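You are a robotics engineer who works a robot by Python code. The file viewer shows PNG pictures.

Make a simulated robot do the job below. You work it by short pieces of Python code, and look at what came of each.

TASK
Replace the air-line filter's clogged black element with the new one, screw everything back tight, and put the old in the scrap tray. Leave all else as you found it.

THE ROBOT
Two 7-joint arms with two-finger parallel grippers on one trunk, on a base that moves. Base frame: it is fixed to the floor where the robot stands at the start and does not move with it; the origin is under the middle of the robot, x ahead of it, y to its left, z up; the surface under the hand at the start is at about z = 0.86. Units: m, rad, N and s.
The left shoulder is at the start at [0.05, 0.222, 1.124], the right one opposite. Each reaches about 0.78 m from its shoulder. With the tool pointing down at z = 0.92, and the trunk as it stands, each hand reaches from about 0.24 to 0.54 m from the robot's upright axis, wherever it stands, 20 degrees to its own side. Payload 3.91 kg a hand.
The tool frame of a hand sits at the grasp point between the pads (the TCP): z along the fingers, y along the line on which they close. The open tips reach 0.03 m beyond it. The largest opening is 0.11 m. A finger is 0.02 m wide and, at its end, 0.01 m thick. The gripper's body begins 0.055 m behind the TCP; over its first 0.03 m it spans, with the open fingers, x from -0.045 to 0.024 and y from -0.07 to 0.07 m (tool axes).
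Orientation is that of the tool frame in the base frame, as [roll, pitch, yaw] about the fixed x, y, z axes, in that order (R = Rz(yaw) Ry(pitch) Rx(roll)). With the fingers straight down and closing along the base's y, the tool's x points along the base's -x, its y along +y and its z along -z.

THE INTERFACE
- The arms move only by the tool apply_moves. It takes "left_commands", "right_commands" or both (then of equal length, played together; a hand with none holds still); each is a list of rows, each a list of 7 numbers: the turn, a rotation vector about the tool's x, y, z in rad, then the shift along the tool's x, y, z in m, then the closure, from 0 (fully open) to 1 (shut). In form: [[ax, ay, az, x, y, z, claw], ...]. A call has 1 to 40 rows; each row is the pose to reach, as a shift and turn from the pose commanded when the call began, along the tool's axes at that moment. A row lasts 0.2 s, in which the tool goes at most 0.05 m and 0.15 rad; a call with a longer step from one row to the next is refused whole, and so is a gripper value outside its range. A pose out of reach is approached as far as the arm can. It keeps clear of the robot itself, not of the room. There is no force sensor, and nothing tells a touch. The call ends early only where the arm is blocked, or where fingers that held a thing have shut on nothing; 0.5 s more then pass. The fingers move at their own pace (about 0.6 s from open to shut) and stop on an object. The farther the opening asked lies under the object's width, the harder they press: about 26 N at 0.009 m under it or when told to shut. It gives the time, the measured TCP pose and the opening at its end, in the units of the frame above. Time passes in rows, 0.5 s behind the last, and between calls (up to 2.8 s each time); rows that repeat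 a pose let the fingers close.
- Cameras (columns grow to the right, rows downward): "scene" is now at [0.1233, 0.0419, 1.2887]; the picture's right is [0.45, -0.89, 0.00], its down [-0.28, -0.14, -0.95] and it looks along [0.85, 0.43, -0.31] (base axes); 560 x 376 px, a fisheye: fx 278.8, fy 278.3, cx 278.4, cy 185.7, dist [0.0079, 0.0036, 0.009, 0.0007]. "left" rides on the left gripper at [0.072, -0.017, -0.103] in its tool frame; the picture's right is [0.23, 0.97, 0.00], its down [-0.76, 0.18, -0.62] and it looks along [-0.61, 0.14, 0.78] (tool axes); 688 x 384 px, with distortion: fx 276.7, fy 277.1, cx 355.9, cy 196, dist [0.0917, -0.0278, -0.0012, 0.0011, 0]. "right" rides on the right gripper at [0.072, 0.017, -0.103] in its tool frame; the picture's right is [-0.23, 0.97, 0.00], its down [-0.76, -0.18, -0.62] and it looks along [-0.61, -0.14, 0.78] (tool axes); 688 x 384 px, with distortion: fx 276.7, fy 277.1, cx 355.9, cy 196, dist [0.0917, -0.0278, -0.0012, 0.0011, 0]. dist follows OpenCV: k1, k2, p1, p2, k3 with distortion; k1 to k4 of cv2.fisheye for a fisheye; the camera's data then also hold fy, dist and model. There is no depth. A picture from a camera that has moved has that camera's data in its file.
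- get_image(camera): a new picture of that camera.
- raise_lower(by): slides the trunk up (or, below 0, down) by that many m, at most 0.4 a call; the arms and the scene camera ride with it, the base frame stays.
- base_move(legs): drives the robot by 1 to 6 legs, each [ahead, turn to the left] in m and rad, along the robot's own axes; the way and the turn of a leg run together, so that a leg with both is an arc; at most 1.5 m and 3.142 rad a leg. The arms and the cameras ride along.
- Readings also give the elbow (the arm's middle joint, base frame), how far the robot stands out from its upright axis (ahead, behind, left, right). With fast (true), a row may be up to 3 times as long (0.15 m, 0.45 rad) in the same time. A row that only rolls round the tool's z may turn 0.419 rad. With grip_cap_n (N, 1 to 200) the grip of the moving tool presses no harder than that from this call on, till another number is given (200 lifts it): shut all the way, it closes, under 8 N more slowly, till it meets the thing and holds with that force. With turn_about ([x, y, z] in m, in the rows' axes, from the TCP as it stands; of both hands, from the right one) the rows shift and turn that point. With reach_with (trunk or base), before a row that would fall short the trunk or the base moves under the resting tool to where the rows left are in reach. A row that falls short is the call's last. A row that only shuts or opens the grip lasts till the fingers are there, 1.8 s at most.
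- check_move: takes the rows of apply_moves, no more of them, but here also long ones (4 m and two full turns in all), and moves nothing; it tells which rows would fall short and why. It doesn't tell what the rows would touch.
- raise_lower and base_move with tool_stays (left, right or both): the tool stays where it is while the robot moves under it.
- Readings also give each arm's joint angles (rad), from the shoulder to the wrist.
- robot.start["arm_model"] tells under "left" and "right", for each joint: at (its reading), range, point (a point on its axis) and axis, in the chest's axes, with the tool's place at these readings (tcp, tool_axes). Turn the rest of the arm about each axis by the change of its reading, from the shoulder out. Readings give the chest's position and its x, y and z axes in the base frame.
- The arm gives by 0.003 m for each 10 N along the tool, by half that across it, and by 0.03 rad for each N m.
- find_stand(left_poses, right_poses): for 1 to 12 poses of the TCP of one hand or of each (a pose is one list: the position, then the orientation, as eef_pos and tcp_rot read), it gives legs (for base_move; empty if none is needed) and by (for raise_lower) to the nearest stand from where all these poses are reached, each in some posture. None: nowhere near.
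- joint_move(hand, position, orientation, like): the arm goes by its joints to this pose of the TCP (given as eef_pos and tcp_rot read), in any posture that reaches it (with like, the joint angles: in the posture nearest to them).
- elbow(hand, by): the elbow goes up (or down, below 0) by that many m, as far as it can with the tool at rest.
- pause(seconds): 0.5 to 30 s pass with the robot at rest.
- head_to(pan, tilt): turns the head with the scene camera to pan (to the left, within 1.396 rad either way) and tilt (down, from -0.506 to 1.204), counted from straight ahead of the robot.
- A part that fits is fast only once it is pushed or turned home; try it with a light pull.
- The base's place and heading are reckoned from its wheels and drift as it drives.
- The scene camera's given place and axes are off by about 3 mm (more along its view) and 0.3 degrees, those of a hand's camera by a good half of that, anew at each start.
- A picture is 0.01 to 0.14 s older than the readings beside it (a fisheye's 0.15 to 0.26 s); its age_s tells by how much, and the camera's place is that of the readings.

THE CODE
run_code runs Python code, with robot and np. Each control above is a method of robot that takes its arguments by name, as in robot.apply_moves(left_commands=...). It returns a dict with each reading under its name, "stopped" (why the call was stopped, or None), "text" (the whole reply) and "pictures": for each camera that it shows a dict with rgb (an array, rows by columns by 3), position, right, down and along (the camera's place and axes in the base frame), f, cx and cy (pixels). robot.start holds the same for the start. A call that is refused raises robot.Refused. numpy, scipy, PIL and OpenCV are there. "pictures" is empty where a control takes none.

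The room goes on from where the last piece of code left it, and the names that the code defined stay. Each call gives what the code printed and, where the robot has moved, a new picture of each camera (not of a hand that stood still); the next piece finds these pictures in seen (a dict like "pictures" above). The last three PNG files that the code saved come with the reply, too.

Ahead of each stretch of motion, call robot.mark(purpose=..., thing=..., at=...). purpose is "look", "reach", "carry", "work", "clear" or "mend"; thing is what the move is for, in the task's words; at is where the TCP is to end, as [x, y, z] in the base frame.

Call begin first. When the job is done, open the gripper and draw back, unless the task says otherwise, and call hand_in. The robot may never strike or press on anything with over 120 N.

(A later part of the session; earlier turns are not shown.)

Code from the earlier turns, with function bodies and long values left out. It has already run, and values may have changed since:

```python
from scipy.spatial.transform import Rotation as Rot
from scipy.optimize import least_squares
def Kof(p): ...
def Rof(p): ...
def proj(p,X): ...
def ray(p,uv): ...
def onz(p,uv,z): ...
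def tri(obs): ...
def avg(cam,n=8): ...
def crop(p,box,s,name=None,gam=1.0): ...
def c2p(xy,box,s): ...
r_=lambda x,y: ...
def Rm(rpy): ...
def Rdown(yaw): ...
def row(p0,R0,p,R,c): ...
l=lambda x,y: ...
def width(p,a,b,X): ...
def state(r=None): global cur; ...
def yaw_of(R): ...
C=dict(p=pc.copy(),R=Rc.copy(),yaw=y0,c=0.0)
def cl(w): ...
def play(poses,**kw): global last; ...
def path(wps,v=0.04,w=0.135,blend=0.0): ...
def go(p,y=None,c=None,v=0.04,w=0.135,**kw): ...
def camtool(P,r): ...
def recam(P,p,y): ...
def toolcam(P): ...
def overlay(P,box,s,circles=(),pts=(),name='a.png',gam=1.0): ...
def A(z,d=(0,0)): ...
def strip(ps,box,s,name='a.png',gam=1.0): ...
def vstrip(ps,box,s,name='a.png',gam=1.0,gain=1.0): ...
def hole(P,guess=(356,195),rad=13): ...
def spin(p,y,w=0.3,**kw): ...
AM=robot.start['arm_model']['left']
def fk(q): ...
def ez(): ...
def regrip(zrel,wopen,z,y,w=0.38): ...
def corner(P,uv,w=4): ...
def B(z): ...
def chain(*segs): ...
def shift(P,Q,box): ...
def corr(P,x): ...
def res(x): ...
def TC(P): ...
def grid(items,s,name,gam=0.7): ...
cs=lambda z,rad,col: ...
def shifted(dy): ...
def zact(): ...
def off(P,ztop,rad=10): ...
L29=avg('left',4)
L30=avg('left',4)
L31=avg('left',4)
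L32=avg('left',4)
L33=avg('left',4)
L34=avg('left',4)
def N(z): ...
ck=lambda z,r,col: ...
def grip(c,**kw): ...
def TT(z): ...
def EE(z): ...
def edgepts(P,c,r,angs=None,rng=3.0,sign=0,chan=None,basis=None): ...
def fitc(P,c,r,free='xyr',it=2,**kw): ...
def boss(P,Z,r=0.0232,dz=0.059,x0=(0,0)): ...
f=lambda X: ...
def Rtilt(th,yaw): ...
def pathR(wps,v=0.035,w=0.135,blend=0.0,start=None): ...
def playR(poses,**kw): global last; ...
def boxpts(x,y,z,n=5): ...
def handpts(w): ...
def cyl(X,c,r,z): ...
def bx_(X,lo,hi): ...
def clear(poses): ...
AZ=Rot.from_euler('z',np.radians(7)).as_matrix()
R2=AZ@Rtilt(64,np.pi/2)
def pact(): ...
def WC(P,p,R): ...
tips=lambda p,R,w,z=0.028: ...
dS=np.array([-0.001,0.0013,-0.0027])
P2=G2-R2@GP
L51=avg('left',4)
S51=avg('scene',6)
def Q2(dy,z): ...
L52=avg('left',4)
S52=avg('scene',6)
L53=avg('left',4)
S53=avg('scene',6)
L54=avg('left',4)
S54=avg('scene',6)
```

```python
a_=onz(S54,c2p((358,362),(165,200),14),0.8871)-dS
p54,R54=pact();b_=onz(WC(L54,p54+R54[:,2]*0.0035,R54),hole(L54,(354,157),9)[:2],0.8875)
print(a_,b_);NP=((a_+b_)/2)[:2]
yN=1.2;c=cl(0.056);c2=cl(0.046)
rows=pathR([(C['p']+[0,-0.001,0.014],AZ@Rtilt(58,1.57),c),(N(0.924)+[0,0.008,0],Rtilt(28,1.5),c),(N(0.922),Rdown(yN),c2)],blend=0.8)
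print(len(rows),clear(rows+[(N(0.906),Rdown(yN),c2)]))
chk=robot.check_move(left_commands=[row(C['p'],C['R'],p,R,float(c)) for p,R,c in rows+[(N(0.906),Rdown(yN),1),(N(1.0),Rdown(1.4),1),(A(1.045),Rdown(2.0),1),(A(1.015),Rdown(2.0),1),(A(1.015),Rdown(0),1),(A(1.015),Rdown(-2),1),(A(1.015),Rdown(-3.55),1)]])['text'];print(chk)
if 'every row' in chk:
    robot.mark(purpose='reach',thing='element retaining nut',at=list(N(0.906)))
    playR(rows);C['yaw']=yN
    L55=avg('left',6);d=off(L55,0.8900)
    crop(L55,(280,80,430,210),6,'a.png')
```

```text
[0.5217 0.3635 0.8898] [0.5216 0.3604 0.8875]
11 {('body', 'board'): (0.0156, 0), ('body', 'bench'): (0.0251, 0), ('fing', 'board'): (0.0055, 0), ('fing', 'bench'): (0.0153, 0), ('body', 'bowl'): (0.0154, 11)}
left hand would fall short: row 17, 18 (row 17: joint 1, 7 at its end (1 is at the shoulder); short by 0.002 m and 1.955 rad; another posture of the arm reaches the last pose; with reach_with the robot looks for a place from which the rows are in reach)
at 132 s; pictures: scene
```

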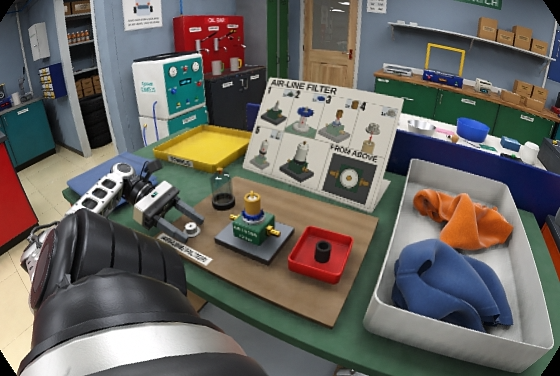

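```python
robot.mark(purpose='reach',thing='element retaining nut',at=list(N(0.906)))
playR(rows);C['yaw']=yN
L55=avg('left',6);d=off(L55,0.8900)
crop(L55,(280,80,430,210),6,'a.png')
def chk_(ps):
    return robot.check_move(left_commands=[[0,0,-(yy-C['yaw'])]+list(C['R'].T@(p-C['p']))+[1.0] for p,yy in ps])['text']
print(chk_([(N(0.906),yN),(N(1.0),1.4),(A(1.045),2.0),(A(1.015),2.0),(A(1.015),0),(A(1.015),-2),(A(1.015),-3.55)]))
```

```text
t 134.3 cmd [0.5216 0.362  0.922 ] err mm [-0.3 -1.2  0.3] w 0.0461 j [-0.988, 0.956, 1.271, 1.962, 1.33, -1.864, 1.522] elbow [0.2512, 0.427, 1.0346] 
  fk err [ 0.6 -0.9  0.8] [ 0.004  -0.0028  0.0017]
  hole px [356.44 148.28   5.74] tool mm [-2.6  1.1 32.6] base mm [-0.3  2.9]
every row is in reach
at 134 s; pictures: scene, left, a.png
```

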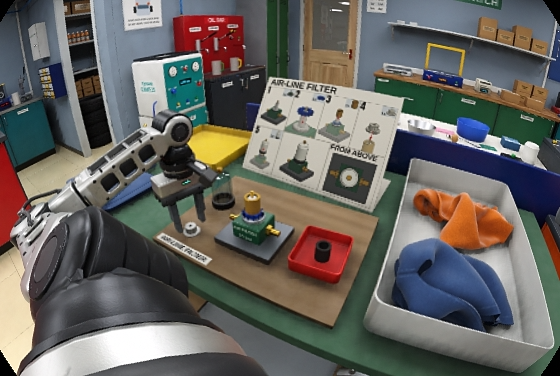

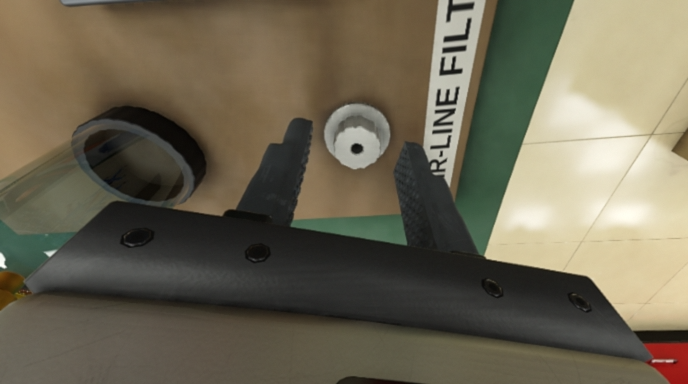

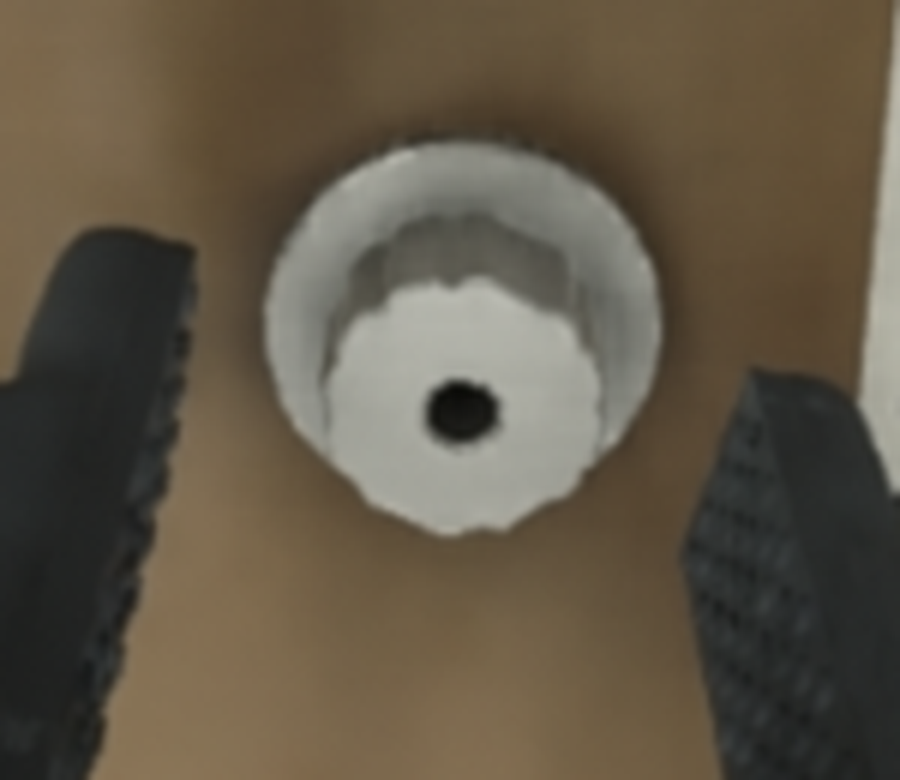

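```python
NP=NP+d
play([(N(0.915),yN,c2),(N(0.908),yN,c2),(N(0.9055),yN,c2)]);ez()
L56=avg('left',3);d=off(L56,0.8899)
rows=[]
if np.linalg.norm(d)>0.0007:
    NP=NP+d;rows=[(N(0.9058),yN,c2),(N(0.9058),yN,c2)]
play(rows+[(rows[-1][0] if rows else C['p'].copy(),yN,1.0)]);ez()
L57=avg('left',4);off(L57,0.8899);Z57=zact();print(Z57)
AX=np.array([0.5657,0.2277])
if 0.022<last['left_grip_width']<0.027:
    robot.mark(purpose='carry',thing='element retaining nut',at=list(A(1.016)))
    play(path([(N(1.0),1.4,1),(np.r_[AX+0.55*(NP-AX),1.05],1.7,1),(A(1.048),2.0,1),(A(1.032),2.0,1)],v=0.03,blend=0.7));ez()
    L58=avg('left',6);Z58=zact();S58=avg('scene',8);print(Z58,hole(L58,(355,160),10),boss(L58,Z58))
    strip([L57,L58],(295,45,415,200),6)
    crop(S58,(225,150,285,235),11,'b.png')
```

```text
t 135.2 cmd [0.5213 0.3649 0.9055] 1.2 err mm [-0.6 -1.2  0.8] rot err [ 0.002 -0.     0.003] w 0.0461 j [-0.988, 0.939, 1.229, 1.946, 1.306, -1.82, 1.501] chest z 1.1239  
  fk err [1.1 0.  1.5] [ 0.0014 -0.0021  0.0026]
  hole px [355.64 157.81   6.43] tool mm [ 0.6 -0.1 16.9] base mm [-0.4 -0.5]
t 136.2 cmd [0.5213 0.3649 0.9055] 1.2 err mm [-0.5 -1.3  1.1] rot err [ 0.001 -0.002  0.003] w 0.0242 j [-0.988, 0.939, 1.229, 1.946, 1.306, -1.82, 1.501] chest z 1.1239  
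  fk err [1.1 0.  1.5] [ 0.0014 -0.0021  0.0026]
  hole px [355.85 157.78   6.47] tool mm [ 0.6 -0.  17. ] base mm [-0.5 -0.4]
0.9068549551202372
t 137.7 cmd [0.5657 0.2277 1.032 ] 2.0 err mm [-37.2 118.8 -19.3] rot err [ 0.002  0.001 -0.518] w 0.0242 j [-1.159, 1.115, 1.602, 1.934, 1.539, -2.011, 1.909] chest z 1.1257  
  fk err [-36.1 119.3 -20.2] [ 0.0021  0.0006 -0.5181]
1.0120766811842847 [355.8051 157.4025   6.3049] (array([ 0.0001, -0.0002,  0.0748]), np.float64(0.022906160133399), 0.702, 31)
at 138 s; pictures: scene, left, a.png, b.png
```

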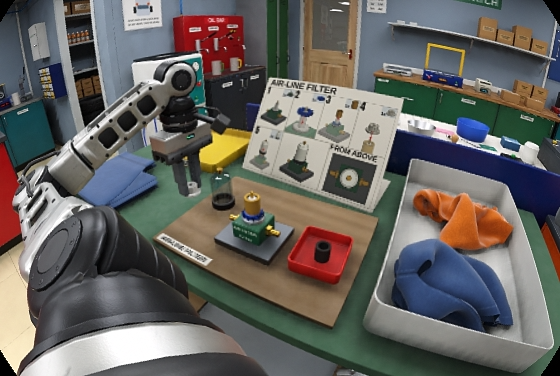

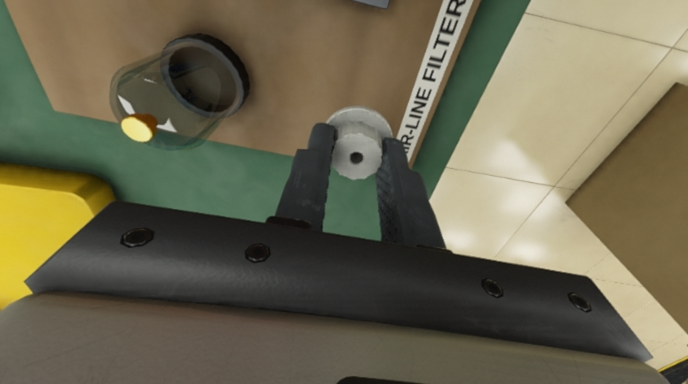

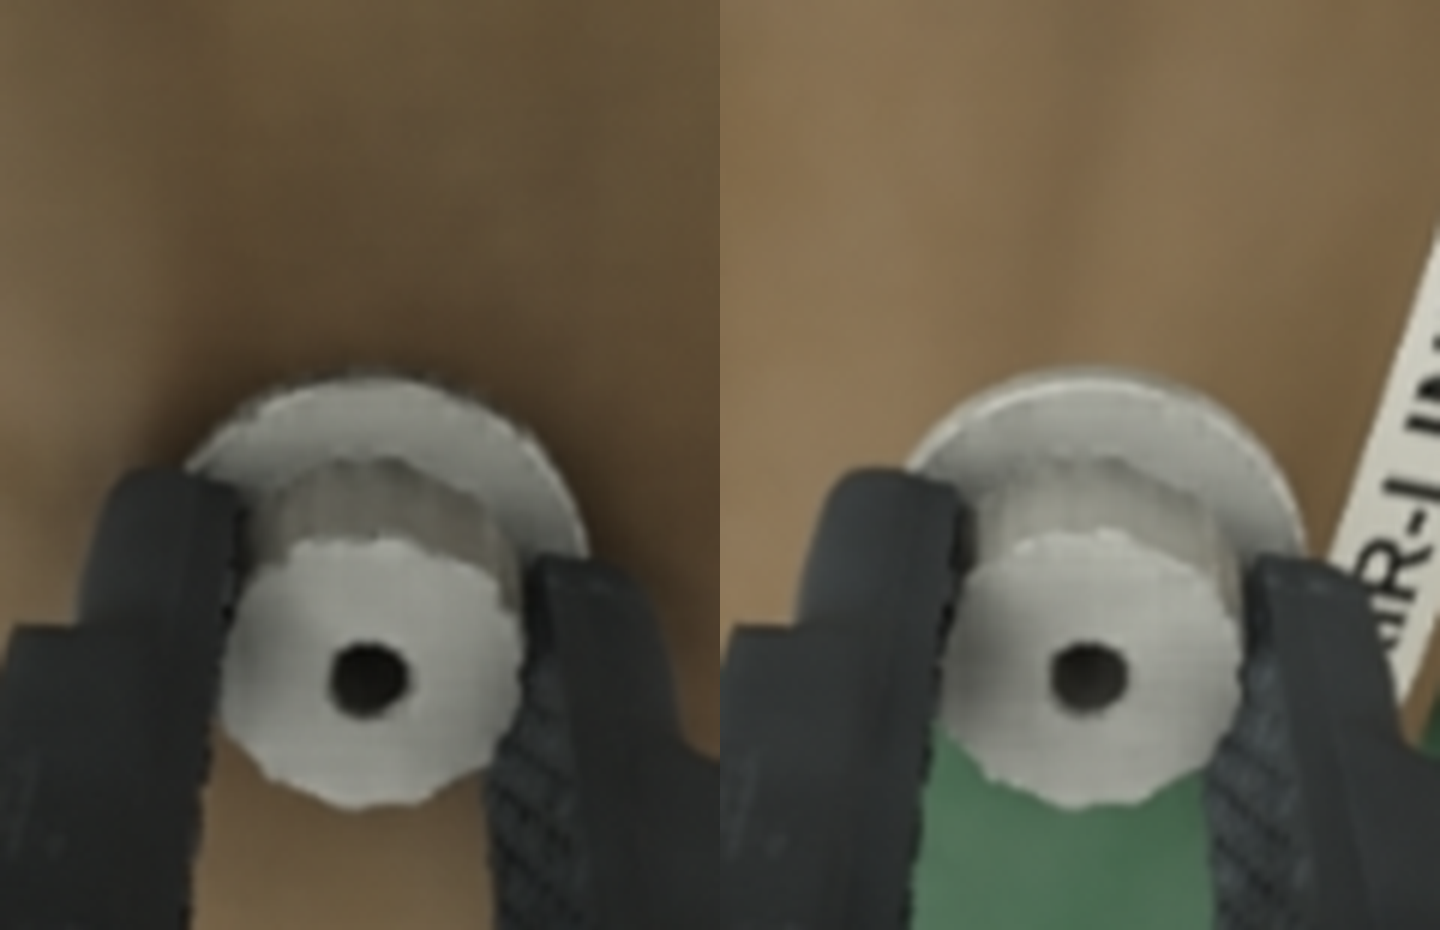

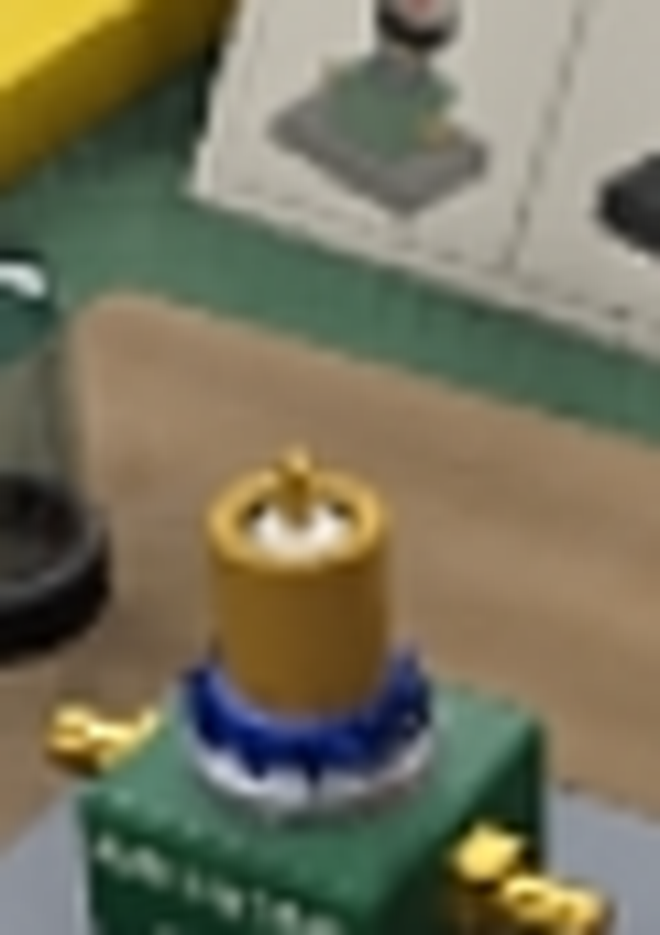

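```python
print(last['text'])
lo,hi=np.array(AM['range']).T
def ik(p,R,q0,dz=0,wq=0.003):
    def f(q):
        pp,RR=fk(q);return np.r_[pp+[0,0,dz]-p,0.3*Rot.from_matrix(RR@R.T).as_rotvec(),wq*(q-q0)]
    s_=least_squares(f,np.clip(q0,lo+1e-3,hi-1e-3),bounds=(lo,hi));return s_.x,np.linalg.norm(s_.fun[:6])
p_,R_=pact();y_=yaw_of(R_)
for dz in (0.06,0.10):
    q=np.array(last['left_joint angles']);prev=(p_+[0,0,dz],y_);print(dz)
    for p,yy in [(A(1.05),2.0),(A(1.015),2.0),(A(1.015),-3.5),(A(1.05),-1),(B(1.02),0),(B(0.928),0.5),(B(1.07),1),(A(1.07),2),(A(0.99),2)]:
        for t in np.linspace(0,1,15)[1:]: q,e=ik(prev[0]*(1-t)+p*t,Rdown(prev[1]*(1-t)+yy*t),q,dz)
        prev=(p,yy);print(p,np.round(q,2),round(e,4))
```

```text
time: 137.7
left_eef_pos: [0.5285, 0.3465, 1.0127]
left_tcp_rot: [3.141, 0.002, -1.66]
left_grip_width: 0.0242
left_joint angles: [-1.159, 1.115, 1.602, 1.934, 1.539, -2.011, 1.909]
left_elbow: [0.2844, 0.4335, 1.0784]
left hand out of reach, approached as far as the arm can: row 5 (row 5: joint 1, 6 at its end (1 is at the shoulder); short by 0.007 m and 0.017 rad)
right_eef_pos: [0.4097, -0.2495, 1.1692]
right_tcp_rot: [3.141, 0.001, 2.61]
right_grip_width: 0.1101
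right_joint angles: [1.923, 0.246, -1.241, 1.449, -1.25, 2.007, -1.808]
right_elbow: [0.2173, -0.4241, 1.2357]
left joints allow a turn about the tool's z of: [4.887, -1.047]
trunk travel left (down, up): [-0.366, 0.116]
robot x, y, heading: [0.0803, -0.019, -0.53]
stands out: [0.447, 0.293, 0.593, 0.344]
chest position: [0.0777, -0.0204, 1.1257]
chest axes: [[0.8628, -0.5056, 0.0001], [0.5056, 0.8628, -0.0001], [0.0, 0.0001, 1.0]]
head pan, tilt: [0.97, 0.552]
0.06
[0.5657 0.2277 1.05  ] [-1.15  1.39  1.4   2.02  1.61 -1.82  2.81] 0.0
[0.5657 0.2277 1.015 ] [-1.15  1.37  1.28  2.03  1.55 -1.72  2.8 ] 0.0
[0.5657 0.2277 1.015 ] [-1.13  1.37  1.27  2.03  1.55 -1.72 -2.7 ] 0.0
[0.5657 0.2277 1.05  ] [-1.09  1.39  1.35  2.02  1.6  -1.83 -0.19] 0.0
[0.645 0.36  1.02 ] [-1.12  1.41  1.29  1.45  1.48 -1.73  0.26] 0.0
[0.645 0.36  0.928] [-1.15  1.42  1.01  1.43  1.53 -1.42  0.76] 0.0
[0.645 0.36  1.07 ] [-0.99  1.45  1.33  1.42  1.45 -1.89  1.25] 0.0
[0.5657 0.2277 1.07  ] [-0.98  1.41  1.31  2.    1.63 -1.91  2.82] 0.0
[0.5657 0.2277 0.99  ] [-1.08  1.35  1.14  2.04  1.5  -1.66  2.8 ] 0.0
0.1
[0.5657 0.2277 1.05  ] [-1.15  1.37  1.27  2.03  1.54 -1.7   2.8 ] 0.0
[0.5657 0.2277 1.015 ] [-1.15  1.36  1.15  2.03  1.49 -1.6   2.8 ] 0.0
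[0.5657 0.2277 1.015 ] [-1.15  1.36  1.15  2.03  1.49 -1.6  -2.7 ] 0.0
[0.5657 0.2277 1.05  ] [-1.08  1.36  1.21  2.03  1.54 -1.72 -0.2 ] 0.0
[0.645 0.36  1.02 ] [-1.1   1.4   1.15  1.46  1.49 -1.6   0.26] 0.0
[0.645 0.36  0.928] [-1.15  1.46  0.85  1.39  1.58 -1.26  0.75] 0.0
[0.645 0.36  1.07 ] [-0.99  1.41  1.22  1.45  1.46 -1.78  1.26] 0.0
[0.5657 0.2277 1.07  ] [-0.98  1.37  1.19  2.03  1.56 -1.8   2.81] 0.0
[0.5657 0.2277 0.99  ] [-1.08  1.35  1.    2.02  1.44 -1.54  2.79] 0.0
at 138 s; pictures: none, as the robot has not moved
```

```python
last=robot.raise_lower(by=0.07);print(last['text'])
p_,R_=pact();C.update(p=p_,R=R_,yaw=yaw_of(R_),c=1.0)
YH=1.9
rows=pathR([(np.r_[AX+0.15*(p_[:2]-AX),1.07],Rdown(YH-0.04),1.0),(A(1.045),Rdown(YH),1.0)],v=0.03,blend=0.7)
t=robot.check_move(left_commands=[row(C['p'],C['R'],p,R,float(c)) for p,R,c in rows])['text'];print(t)
if 'every row' in t:
    playR(rows);C['yaw']=YH
    print([x for x in last['text'].split('\n') if 'reach' in x or 'allow' in x])
    L58=avg('left',6);Z58=zact();S58=avg('scene',8)
    crop(L58,(275,25,435,200),6,'a.png')
    u=proj(S58,A(0.99))[0];bS=(int(u[0])-30,int(u[1])-35,int(u[0])+30,int(u[1])+45)
    crop(S58,bS,11,'b.png')
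```

```text
time: 139.1
left_eef_pos: [0.5289, 0.3466, 1.0816]
left_tcp_rot: [3.141, 0.002, -1.661]
left_grip_width: 0.0242
left_joint angles: [-1.164, 1.114, 1.607, 1.934, 1.541, -2.011, 1.908]
left_elbow: [0.2813, 0.439, 1.149]
right_eef_pos: [0.4104, -0.2505, 1.2383]
right_tcp_rot: [3.141, 0.001, 2.61]
right_grip_width: 0.1101
right_joint angles: [1.923, 0.244, -1.239, 1.445, -1.251, 2.009, -1.81]
right_elbow: [0.219, -0.421, 1.3013]
trunk travel left (down, up): [-0.436, 0.046]
robot x, y, heading: [0.0803, -0.019, -0.53]
stands out: [0.448, 0.293, 0.593, 0.343]
chest position: [0.0777, -0.0218, 1.1933]
chest axes: [[0.8628, -0.5056, -0.0002], [0.5056, 0.8628, -0.0001], [0.0002, 0.0, 1.0]]
head pan, tilt: [0.97, 0.552]
every row is in reach
t 140.7 cmd [0.5657 0.2277 1.045 ] err mm [ 0.  -0.6 47.5] w 0.0242 j [-1.038, 1.422, 1.405, 1.99, 1.648, -1.925, 2.723] elbow [0.3639, 0.4103, 1.178] 
  fk err [  0.7   0.8 -22.5] [-0.0032 -0.007   0.0023]
["left joints allow a turn about the tool's z of: [5.585, -0.175]"]
at 141 s; pictures: scene, right, left, a.png, b.png
```

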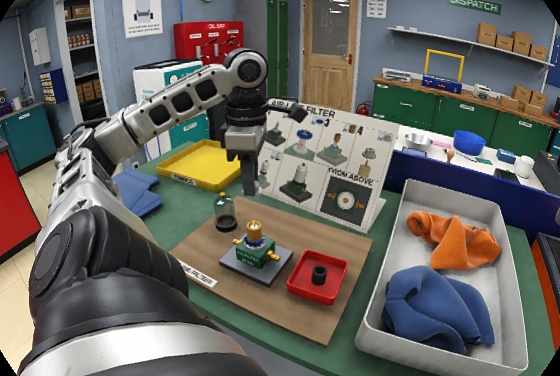

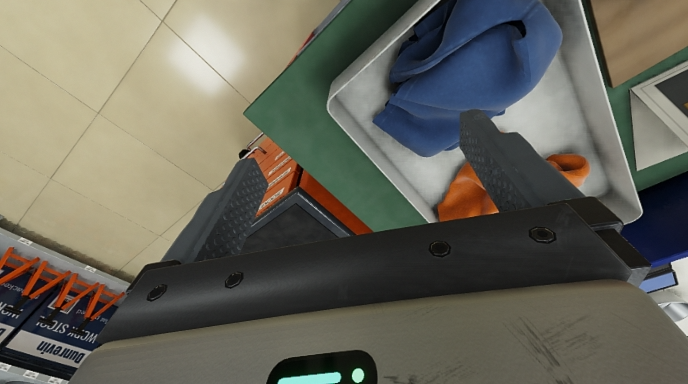

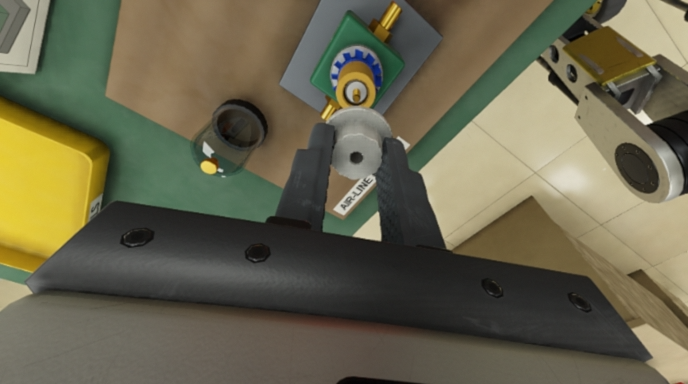

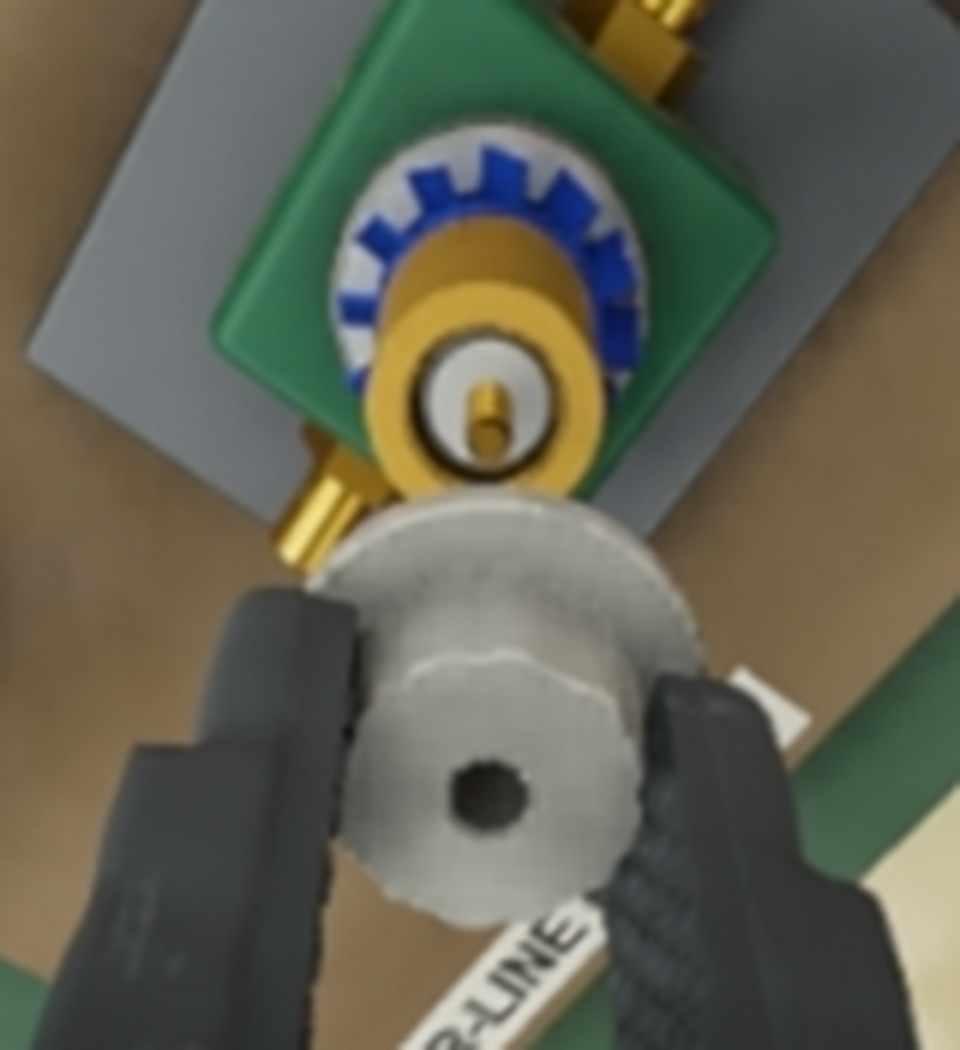

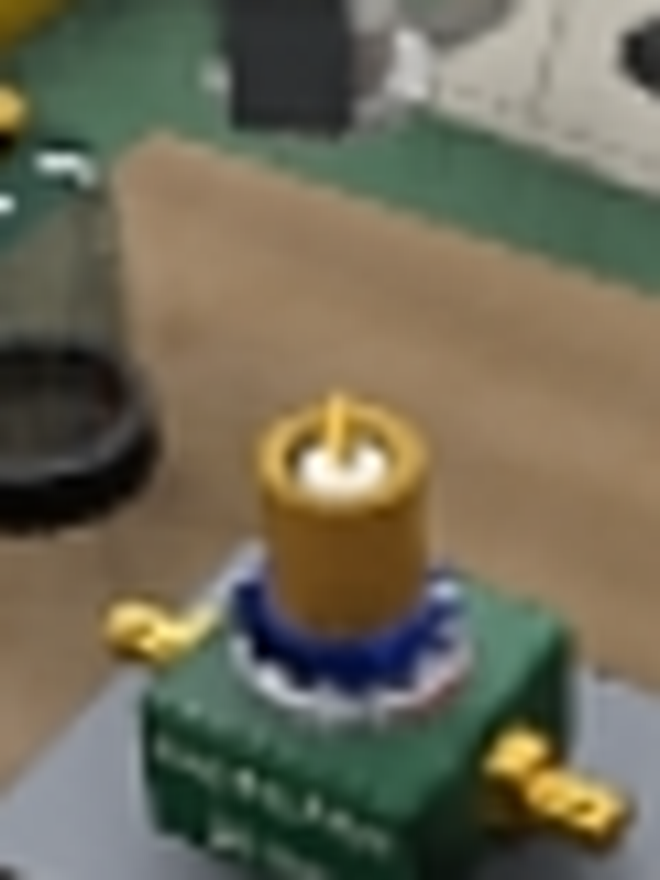

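```python
fk0=fk
def fk(q):
    p,R=fk0(q);return p+[0,0,0.0695],R
p_,R_=pact();er=Rot.from_matrix(R_@C['R'].T).as_rotvec();print(p_,er,Rot.from_matrix(Rm(last['left_tcp_rot'])@C['R'].T).as_rotvec())
C.update(p=np.r_[C['p'][:2],p_[2]],R=Rot.from_rotvec(er*[0.7,0.7,0]).as_matrix()@C['R'])
playR(pathR([(A(1.031),Rdown(YH),1.0)],v=0.02))
L59=avg('left',6);Z59=zact();S59=avg('scene',8);print(Z59,hole(L59,(355,158),10),boss(L59,Z59))
for P,Z in((L29,1.0141),(L30,1.0150),(L31,1.0141),(L32,1.0150),(L33,1.0151),(L34,1.0186)): print(hole(P,(355,158),10),boss(P,Z))
crop(L59,(285,45,425,200),6,'a.png')
crop(S59,bS,11,'b.png')
```

```text
[0.5657 0.2279 1.0922] [-0.0027 -0.0063  0.0025] [-0.0023 -0.0056  0.0026]
t 142.0 cmd [0.5657 0.2277 1.031 ] err mm [-0.2 -1.2 -0.7] w 0.0242 j [-0.899, 1.353, 1.094, 2.033, 1.529, -1.792, 2.705] elbow [0.3539, 0.4136, 1.1577] 
  fk err [ 0.2 -0.6 -0.3] [-0.0011 -0.0025  0.0014]
1.030563096128845 [355.788  157.275    6.2584] (array([ 0.0002, -0.0009,  0.0933]), np.float64(0.023098293710544955), 0.06, 38)
[355.3682 158.805    6.3555] (array([ 0.0007, -0.0003,  0.0768]), np.float64(0.023282990866924324), 0.044, 38)
[355.1895 158.8984   6.211 ] (array([ 0.0008, -0.0003,  0.0777]), np.float64(0.02334432157007799), 0.063, 38)
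[355.3801 159.894    6.3173] (array([ 0.0008, -0.0002,  0.0768]), np.float64(0.023279887898464677), 0.059, 38)
[355.2698 159.8357   6.2607] (array([ 0.0006, -0.0003,  0.0777]), np.float64(0.023281256612292845), 0.049, 38)
[355.3495 159.8101   6.2768] (array([ 0.0006, -0.0005,  0.0778]), np.float64(0.02332558866877536), 0.06, 38)
[355.6623 159.7147   6.0618] (array([0.0013, 0.    , 0.0813]), np.float64(0.022754263398508428), 0.035, 38)
at 142 s; pictures: scene, left, a.png, b.png
```

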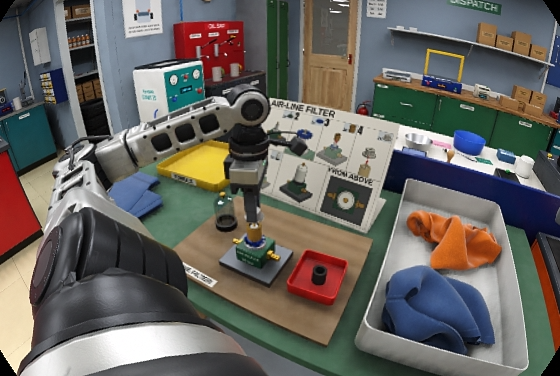

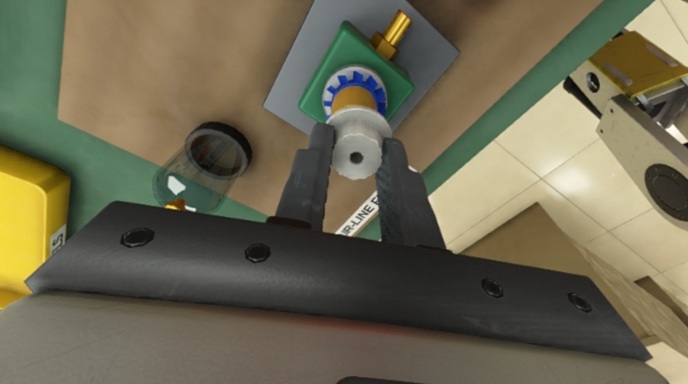

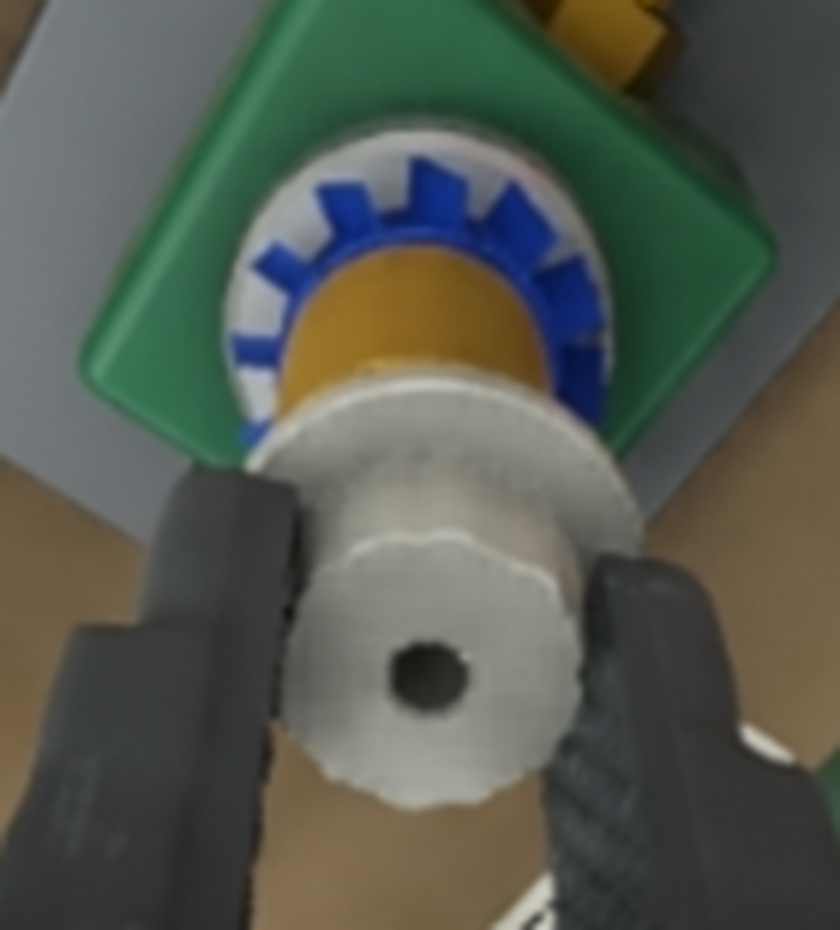

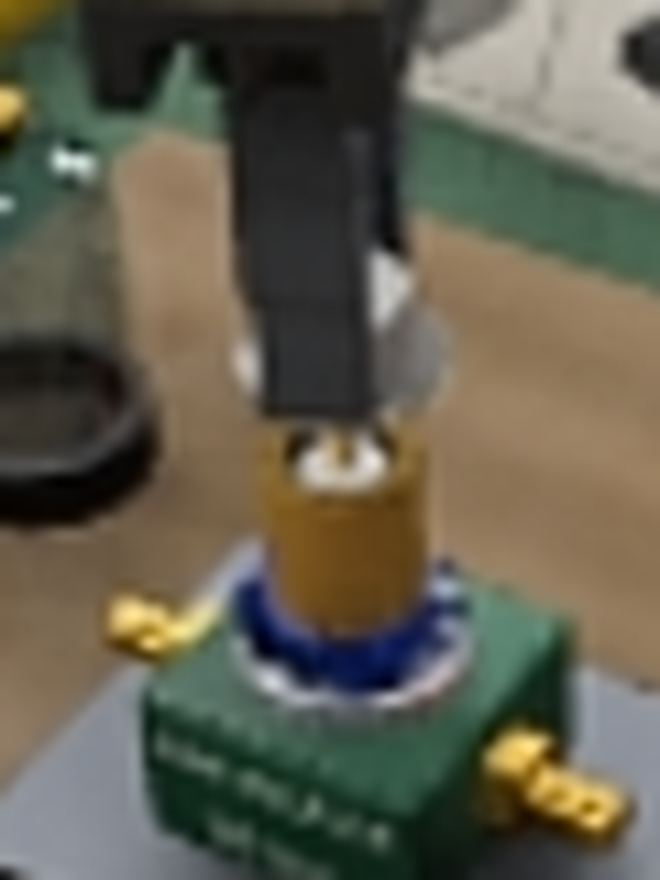

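```python
AX=AX+(C['R']@np.array([-0.0013,-0.0007,0]))[:2];print(AX)
play([(A(1.029),YH,1),(A(1.0265),YH,1)]);ez()
L60=avg('left',6);Z60=zact();b=boss(L60,Z60,x0=(0.001,0));print(Z60,hole(L60,(355,158),10),b)
e=b[0][:2]-[0.0015,-0.00015];print(e)
if np.linalg.norm(e)<0.0008:
    AX=AX+0.6*(C['R']@np.r_[e,0])[:2]
    play([(A(z),YH,1) for z in (1.0245,1.0225,1.0205,1.0185)]);ez()
L61=avg('left',6);Z61=zact();S61=avg('scene',6);print(Z61,hole(L61,(355,158),10),boss(L61,Z61,x0=(0.001,0)))
strip([L60,L61],(295,45,415,200),6)
strip([S59,S61],bS,9,'b.png')
```

```text
[0.5659 0.2292]
t 142.7 cmd [0.5659 0.2292 1.0265] 1.9 err mm [-0.9 -0.8 -0.7] rot err [-0.003 -0.002  0.004] w 0.0242 j [-0.902, 1.346, 1.084, 2.033, 1.518, -1.778, 2.7] chest z 1.1931  
  fk err [ 0.6 -1.  -0.4] [-0.0024 -0.0059  0.0029]
1.0260212925780063 [355.7965 157.2365   6.2395] (array([ 0.0009, -0.0003,  0.0887]), np.float64(0.023296037769153472), 0.062, 38)
[-0.0006 -0.0001]
t 143.9 cmd [0.5659 0.2295 1.0185] 1.9 err mm [-0.3  0.2 -1.4] rot err [-0.002 -0.001  0.004] w 0.0242 j [-0.855, 1.33, 1.023, 2.032, 1.494, -1.773, 2.691] chest z 1.1932  
  fk err [ 0.7  0.4 -0.5] [-0.0015 -0.0047  0.0032]
1.017732403938351 [355.8654 157.221    6.3088] (array([0.0023, 0.0002, 0.0804]), np.float64(0.02320521963027568), 0.051, 38)
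at 144 s; pictures: scene, left, a.png, b.png
```

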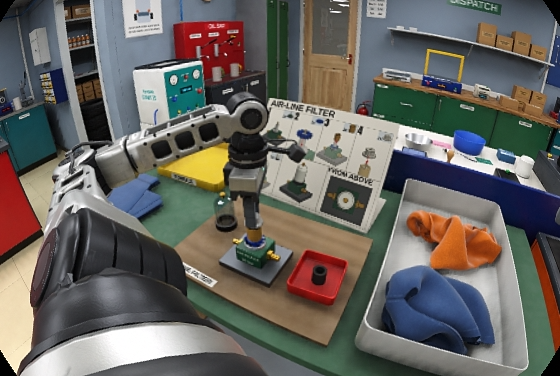

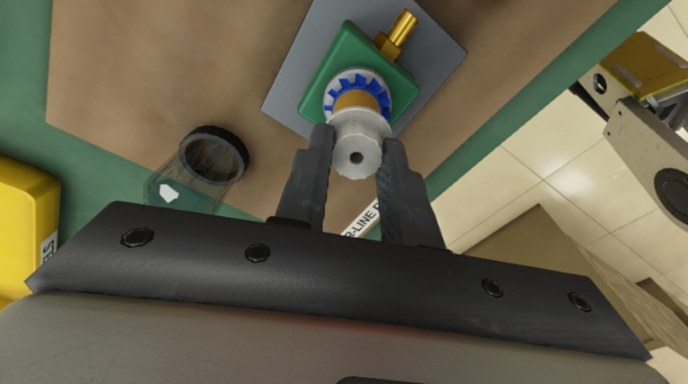

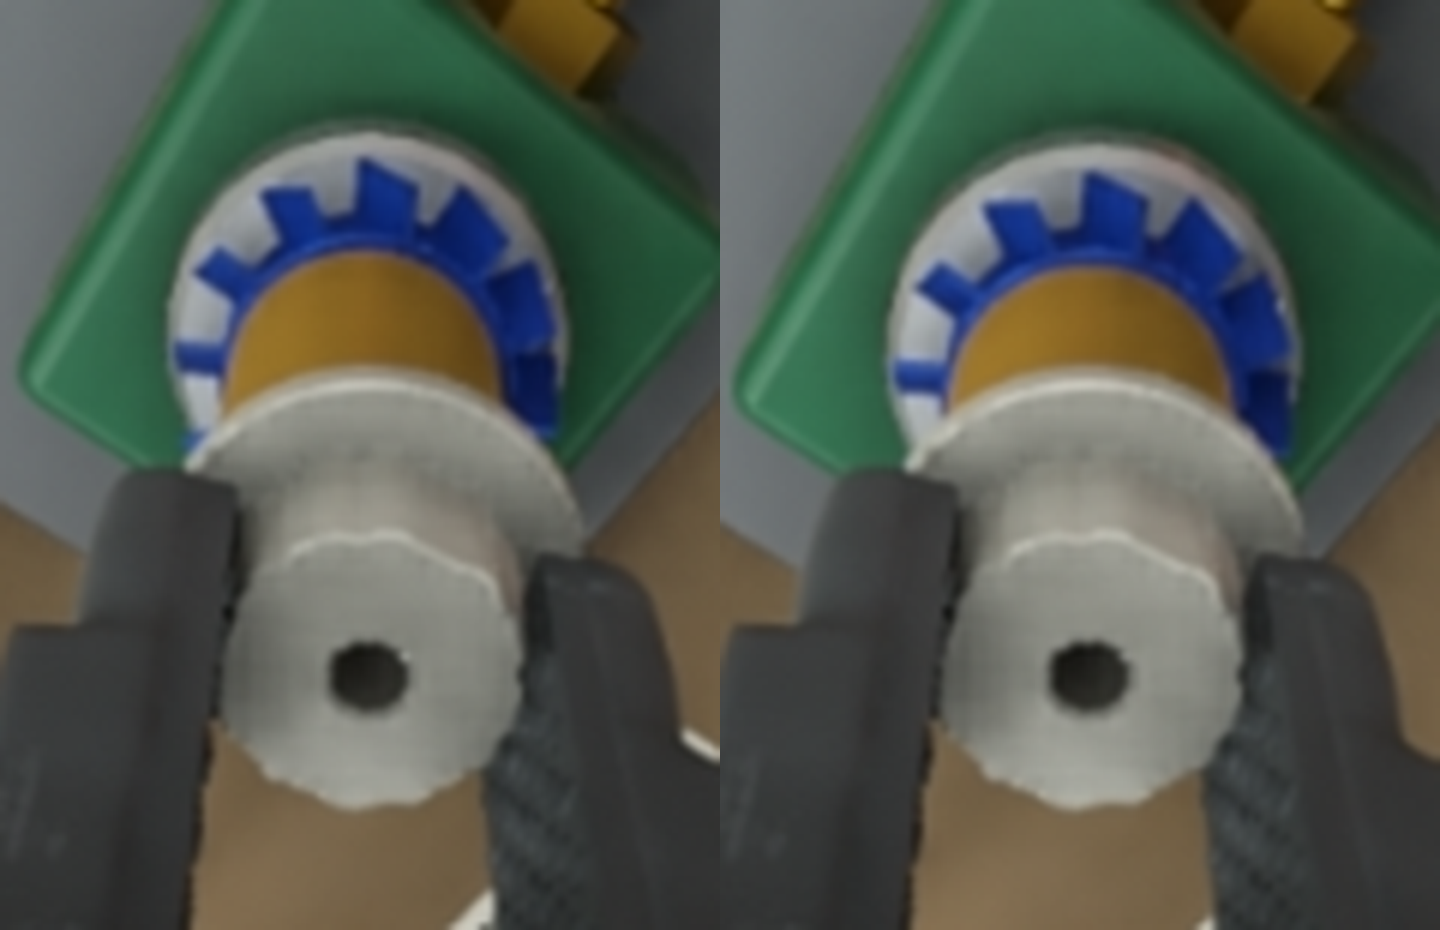

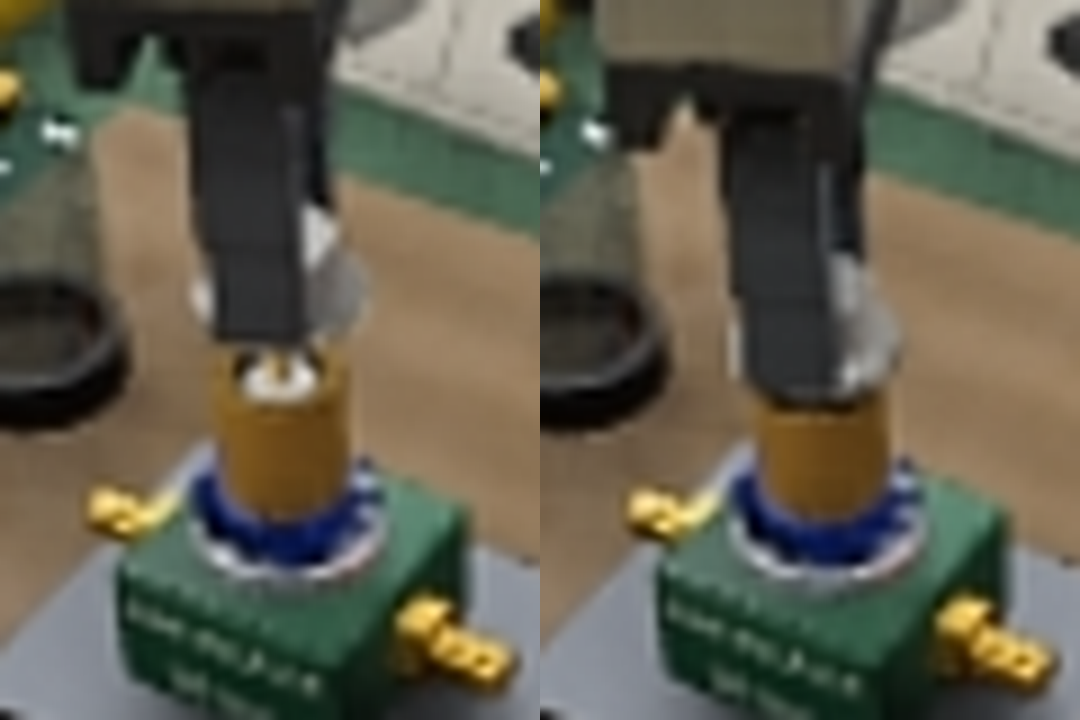

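```python
AX=np.array([0.5660,0.2279])
def ecc(z,y,e=0.0008): return A(z)-Rdown(y)@np.array([e,0,0])
robot.mark(purpose='work',thing='element retaining nut',at=list(A(1.013)))
play([(ecc(1.016,YH),YH,1),(ecc(1.0142,YH),YH,1)]);ez()
L62=avg('left',4);Z62=zact();print(Z62,hole(L62,(355,158),10),boss(L62,Z62,x0=(0.001,0)))
rows=[(ecc(p[2],y),y,c) for p,y,c in path([(A(1.0133),-3.6,1)],w=0.3)]
play(rows);ez()
L63=avg('left',4);Z63=zact();S63=avg('scene',6);print(Z63,hole(L63,(355,158),10),boss(L63,Z63,x0=(0.001,0)))
strip([L62,L63],(295,45,415,200),6)
strip([S61,S63],bS,9,'b.png')
```

```text
t 144.7 cmd [0.5657 0.2287 1.0142] 1.9 err mm [-0.9  0.3 -0.3] rot err [0.001 0.001 0.002] w 0.0242 j [-0.857, 1.335, 1.012, 2.03, 1.494, -1.765, 2.693] chest z 1.1939  
  fk err [0.9 0.1 1. ] [0.0002 0.0004 0.0017]
1.0147726906476948 [355.8635 157.2414   6.3486] (array([ 0.0026, -0.0004,  0.0775]), np.float64(0.022989378930793673), 0.031, 38)
t 149.0 cmd [0.5653 0.2283 1.0133] -3.6 err mm [-1.1  0.   1.3] rot err [ 0.001  0.002 -0.002] w 0.0242 j [-0.841, 1.332, 0.997, 2.033, 1.489, -1.77, -2.808] chest z 1.1941  
  fk err [0.7 0.4 1.2] [ 0.0028  0.0009 -0.0014]
1.014552312175521 [356.0124 157.4474   6.3216] (array([ 0.0026, -0.0003,  0.0773]), np.float64(0.02299432560440792), 0.05, 38)
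at 149 s; pictures: scene, left, a.png, b.png
```

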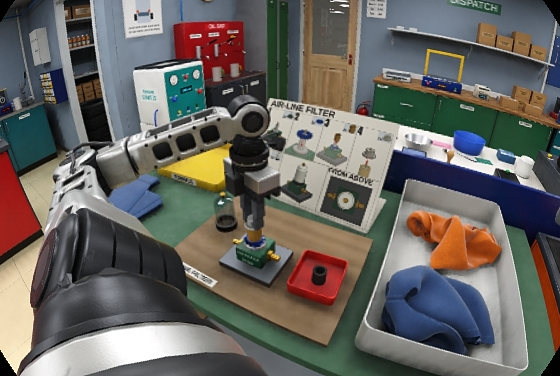

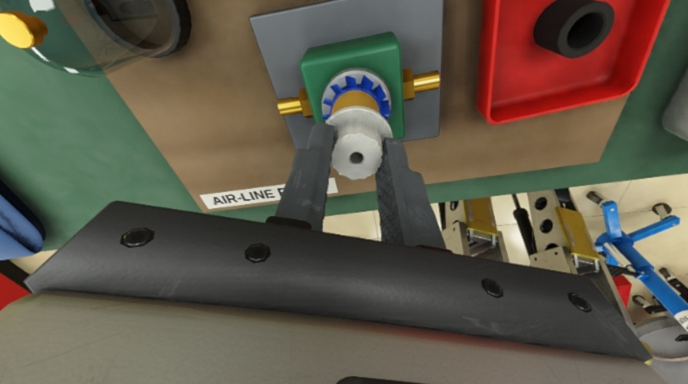

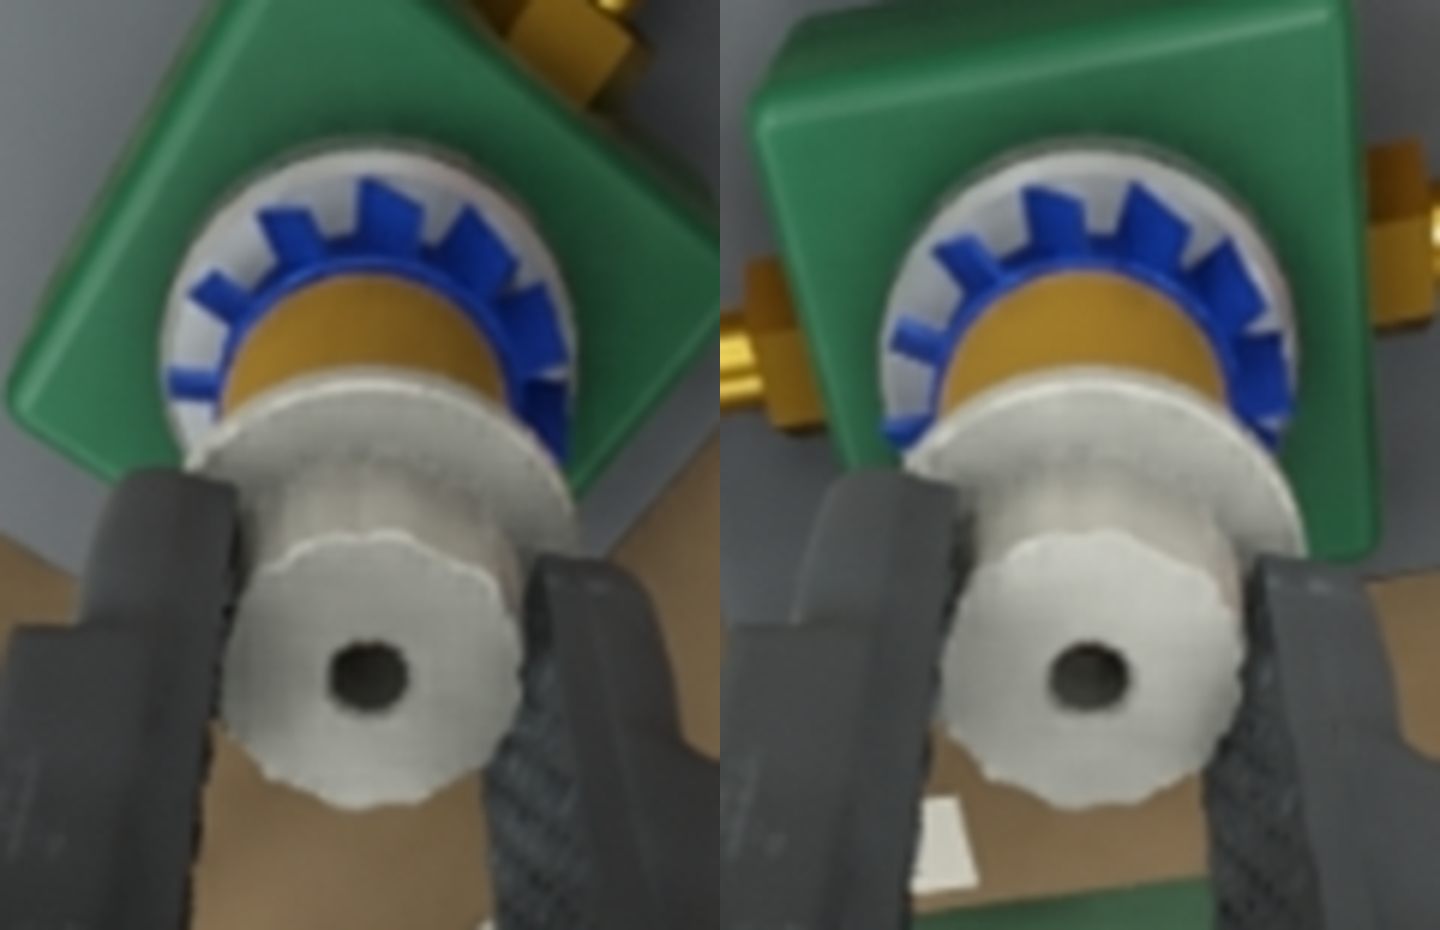

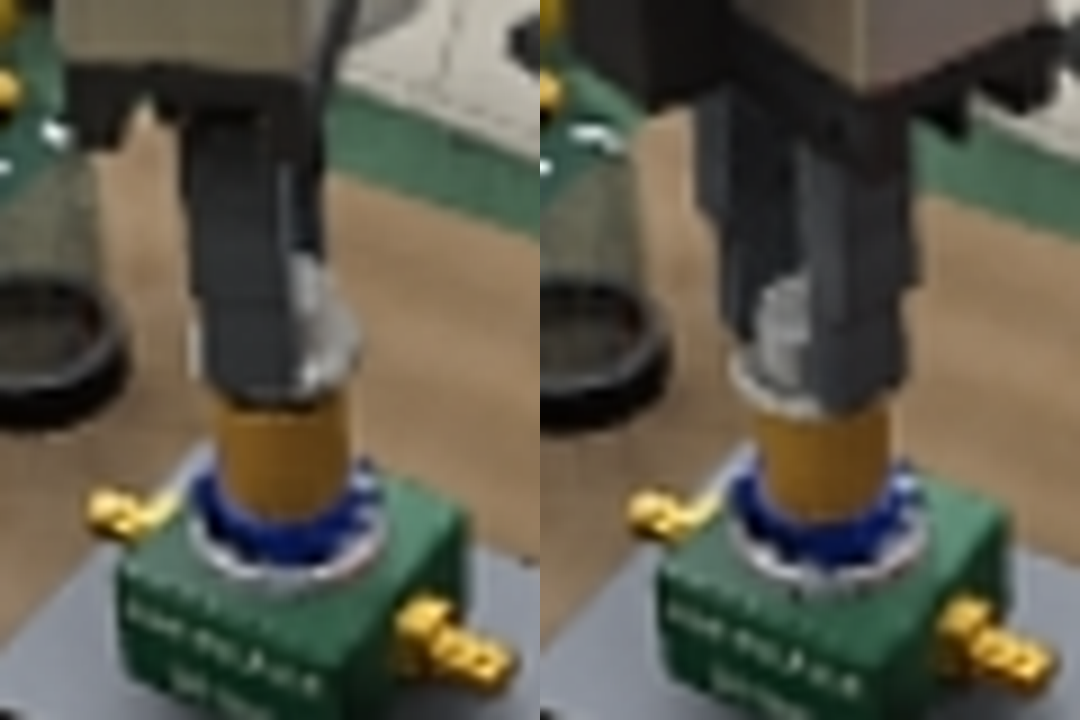

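```python
play([(ecc(1.0178,-3.6),-3.6,1)]);ez()
L64=avg('left',4);print(zact(),hole(L64,(355,158),10),shift(L63,L64,(480,0,640,125)))
```

```text
t 149.4 cmd [0.5653 0.2283 1.0178] -3.6 err mm [-1.   0.  -3.2] rot err [ 0.002  0.002 -0.002] w 0.0242 j [-0.84, 1.33, 0.998, 2.037, 1.491, -1.775, -2.806] chest z 1.1934  
  fk err [-0.8  0.2 -3. ] [ 0.0033  0.0039 -0.002 ]
1.0147621415052248 [356.0044 157.4619   6.3468] (array([ 0.1165, -0.4083], dtype=float32), 0.993)
at 149 s; pictures: scene
```

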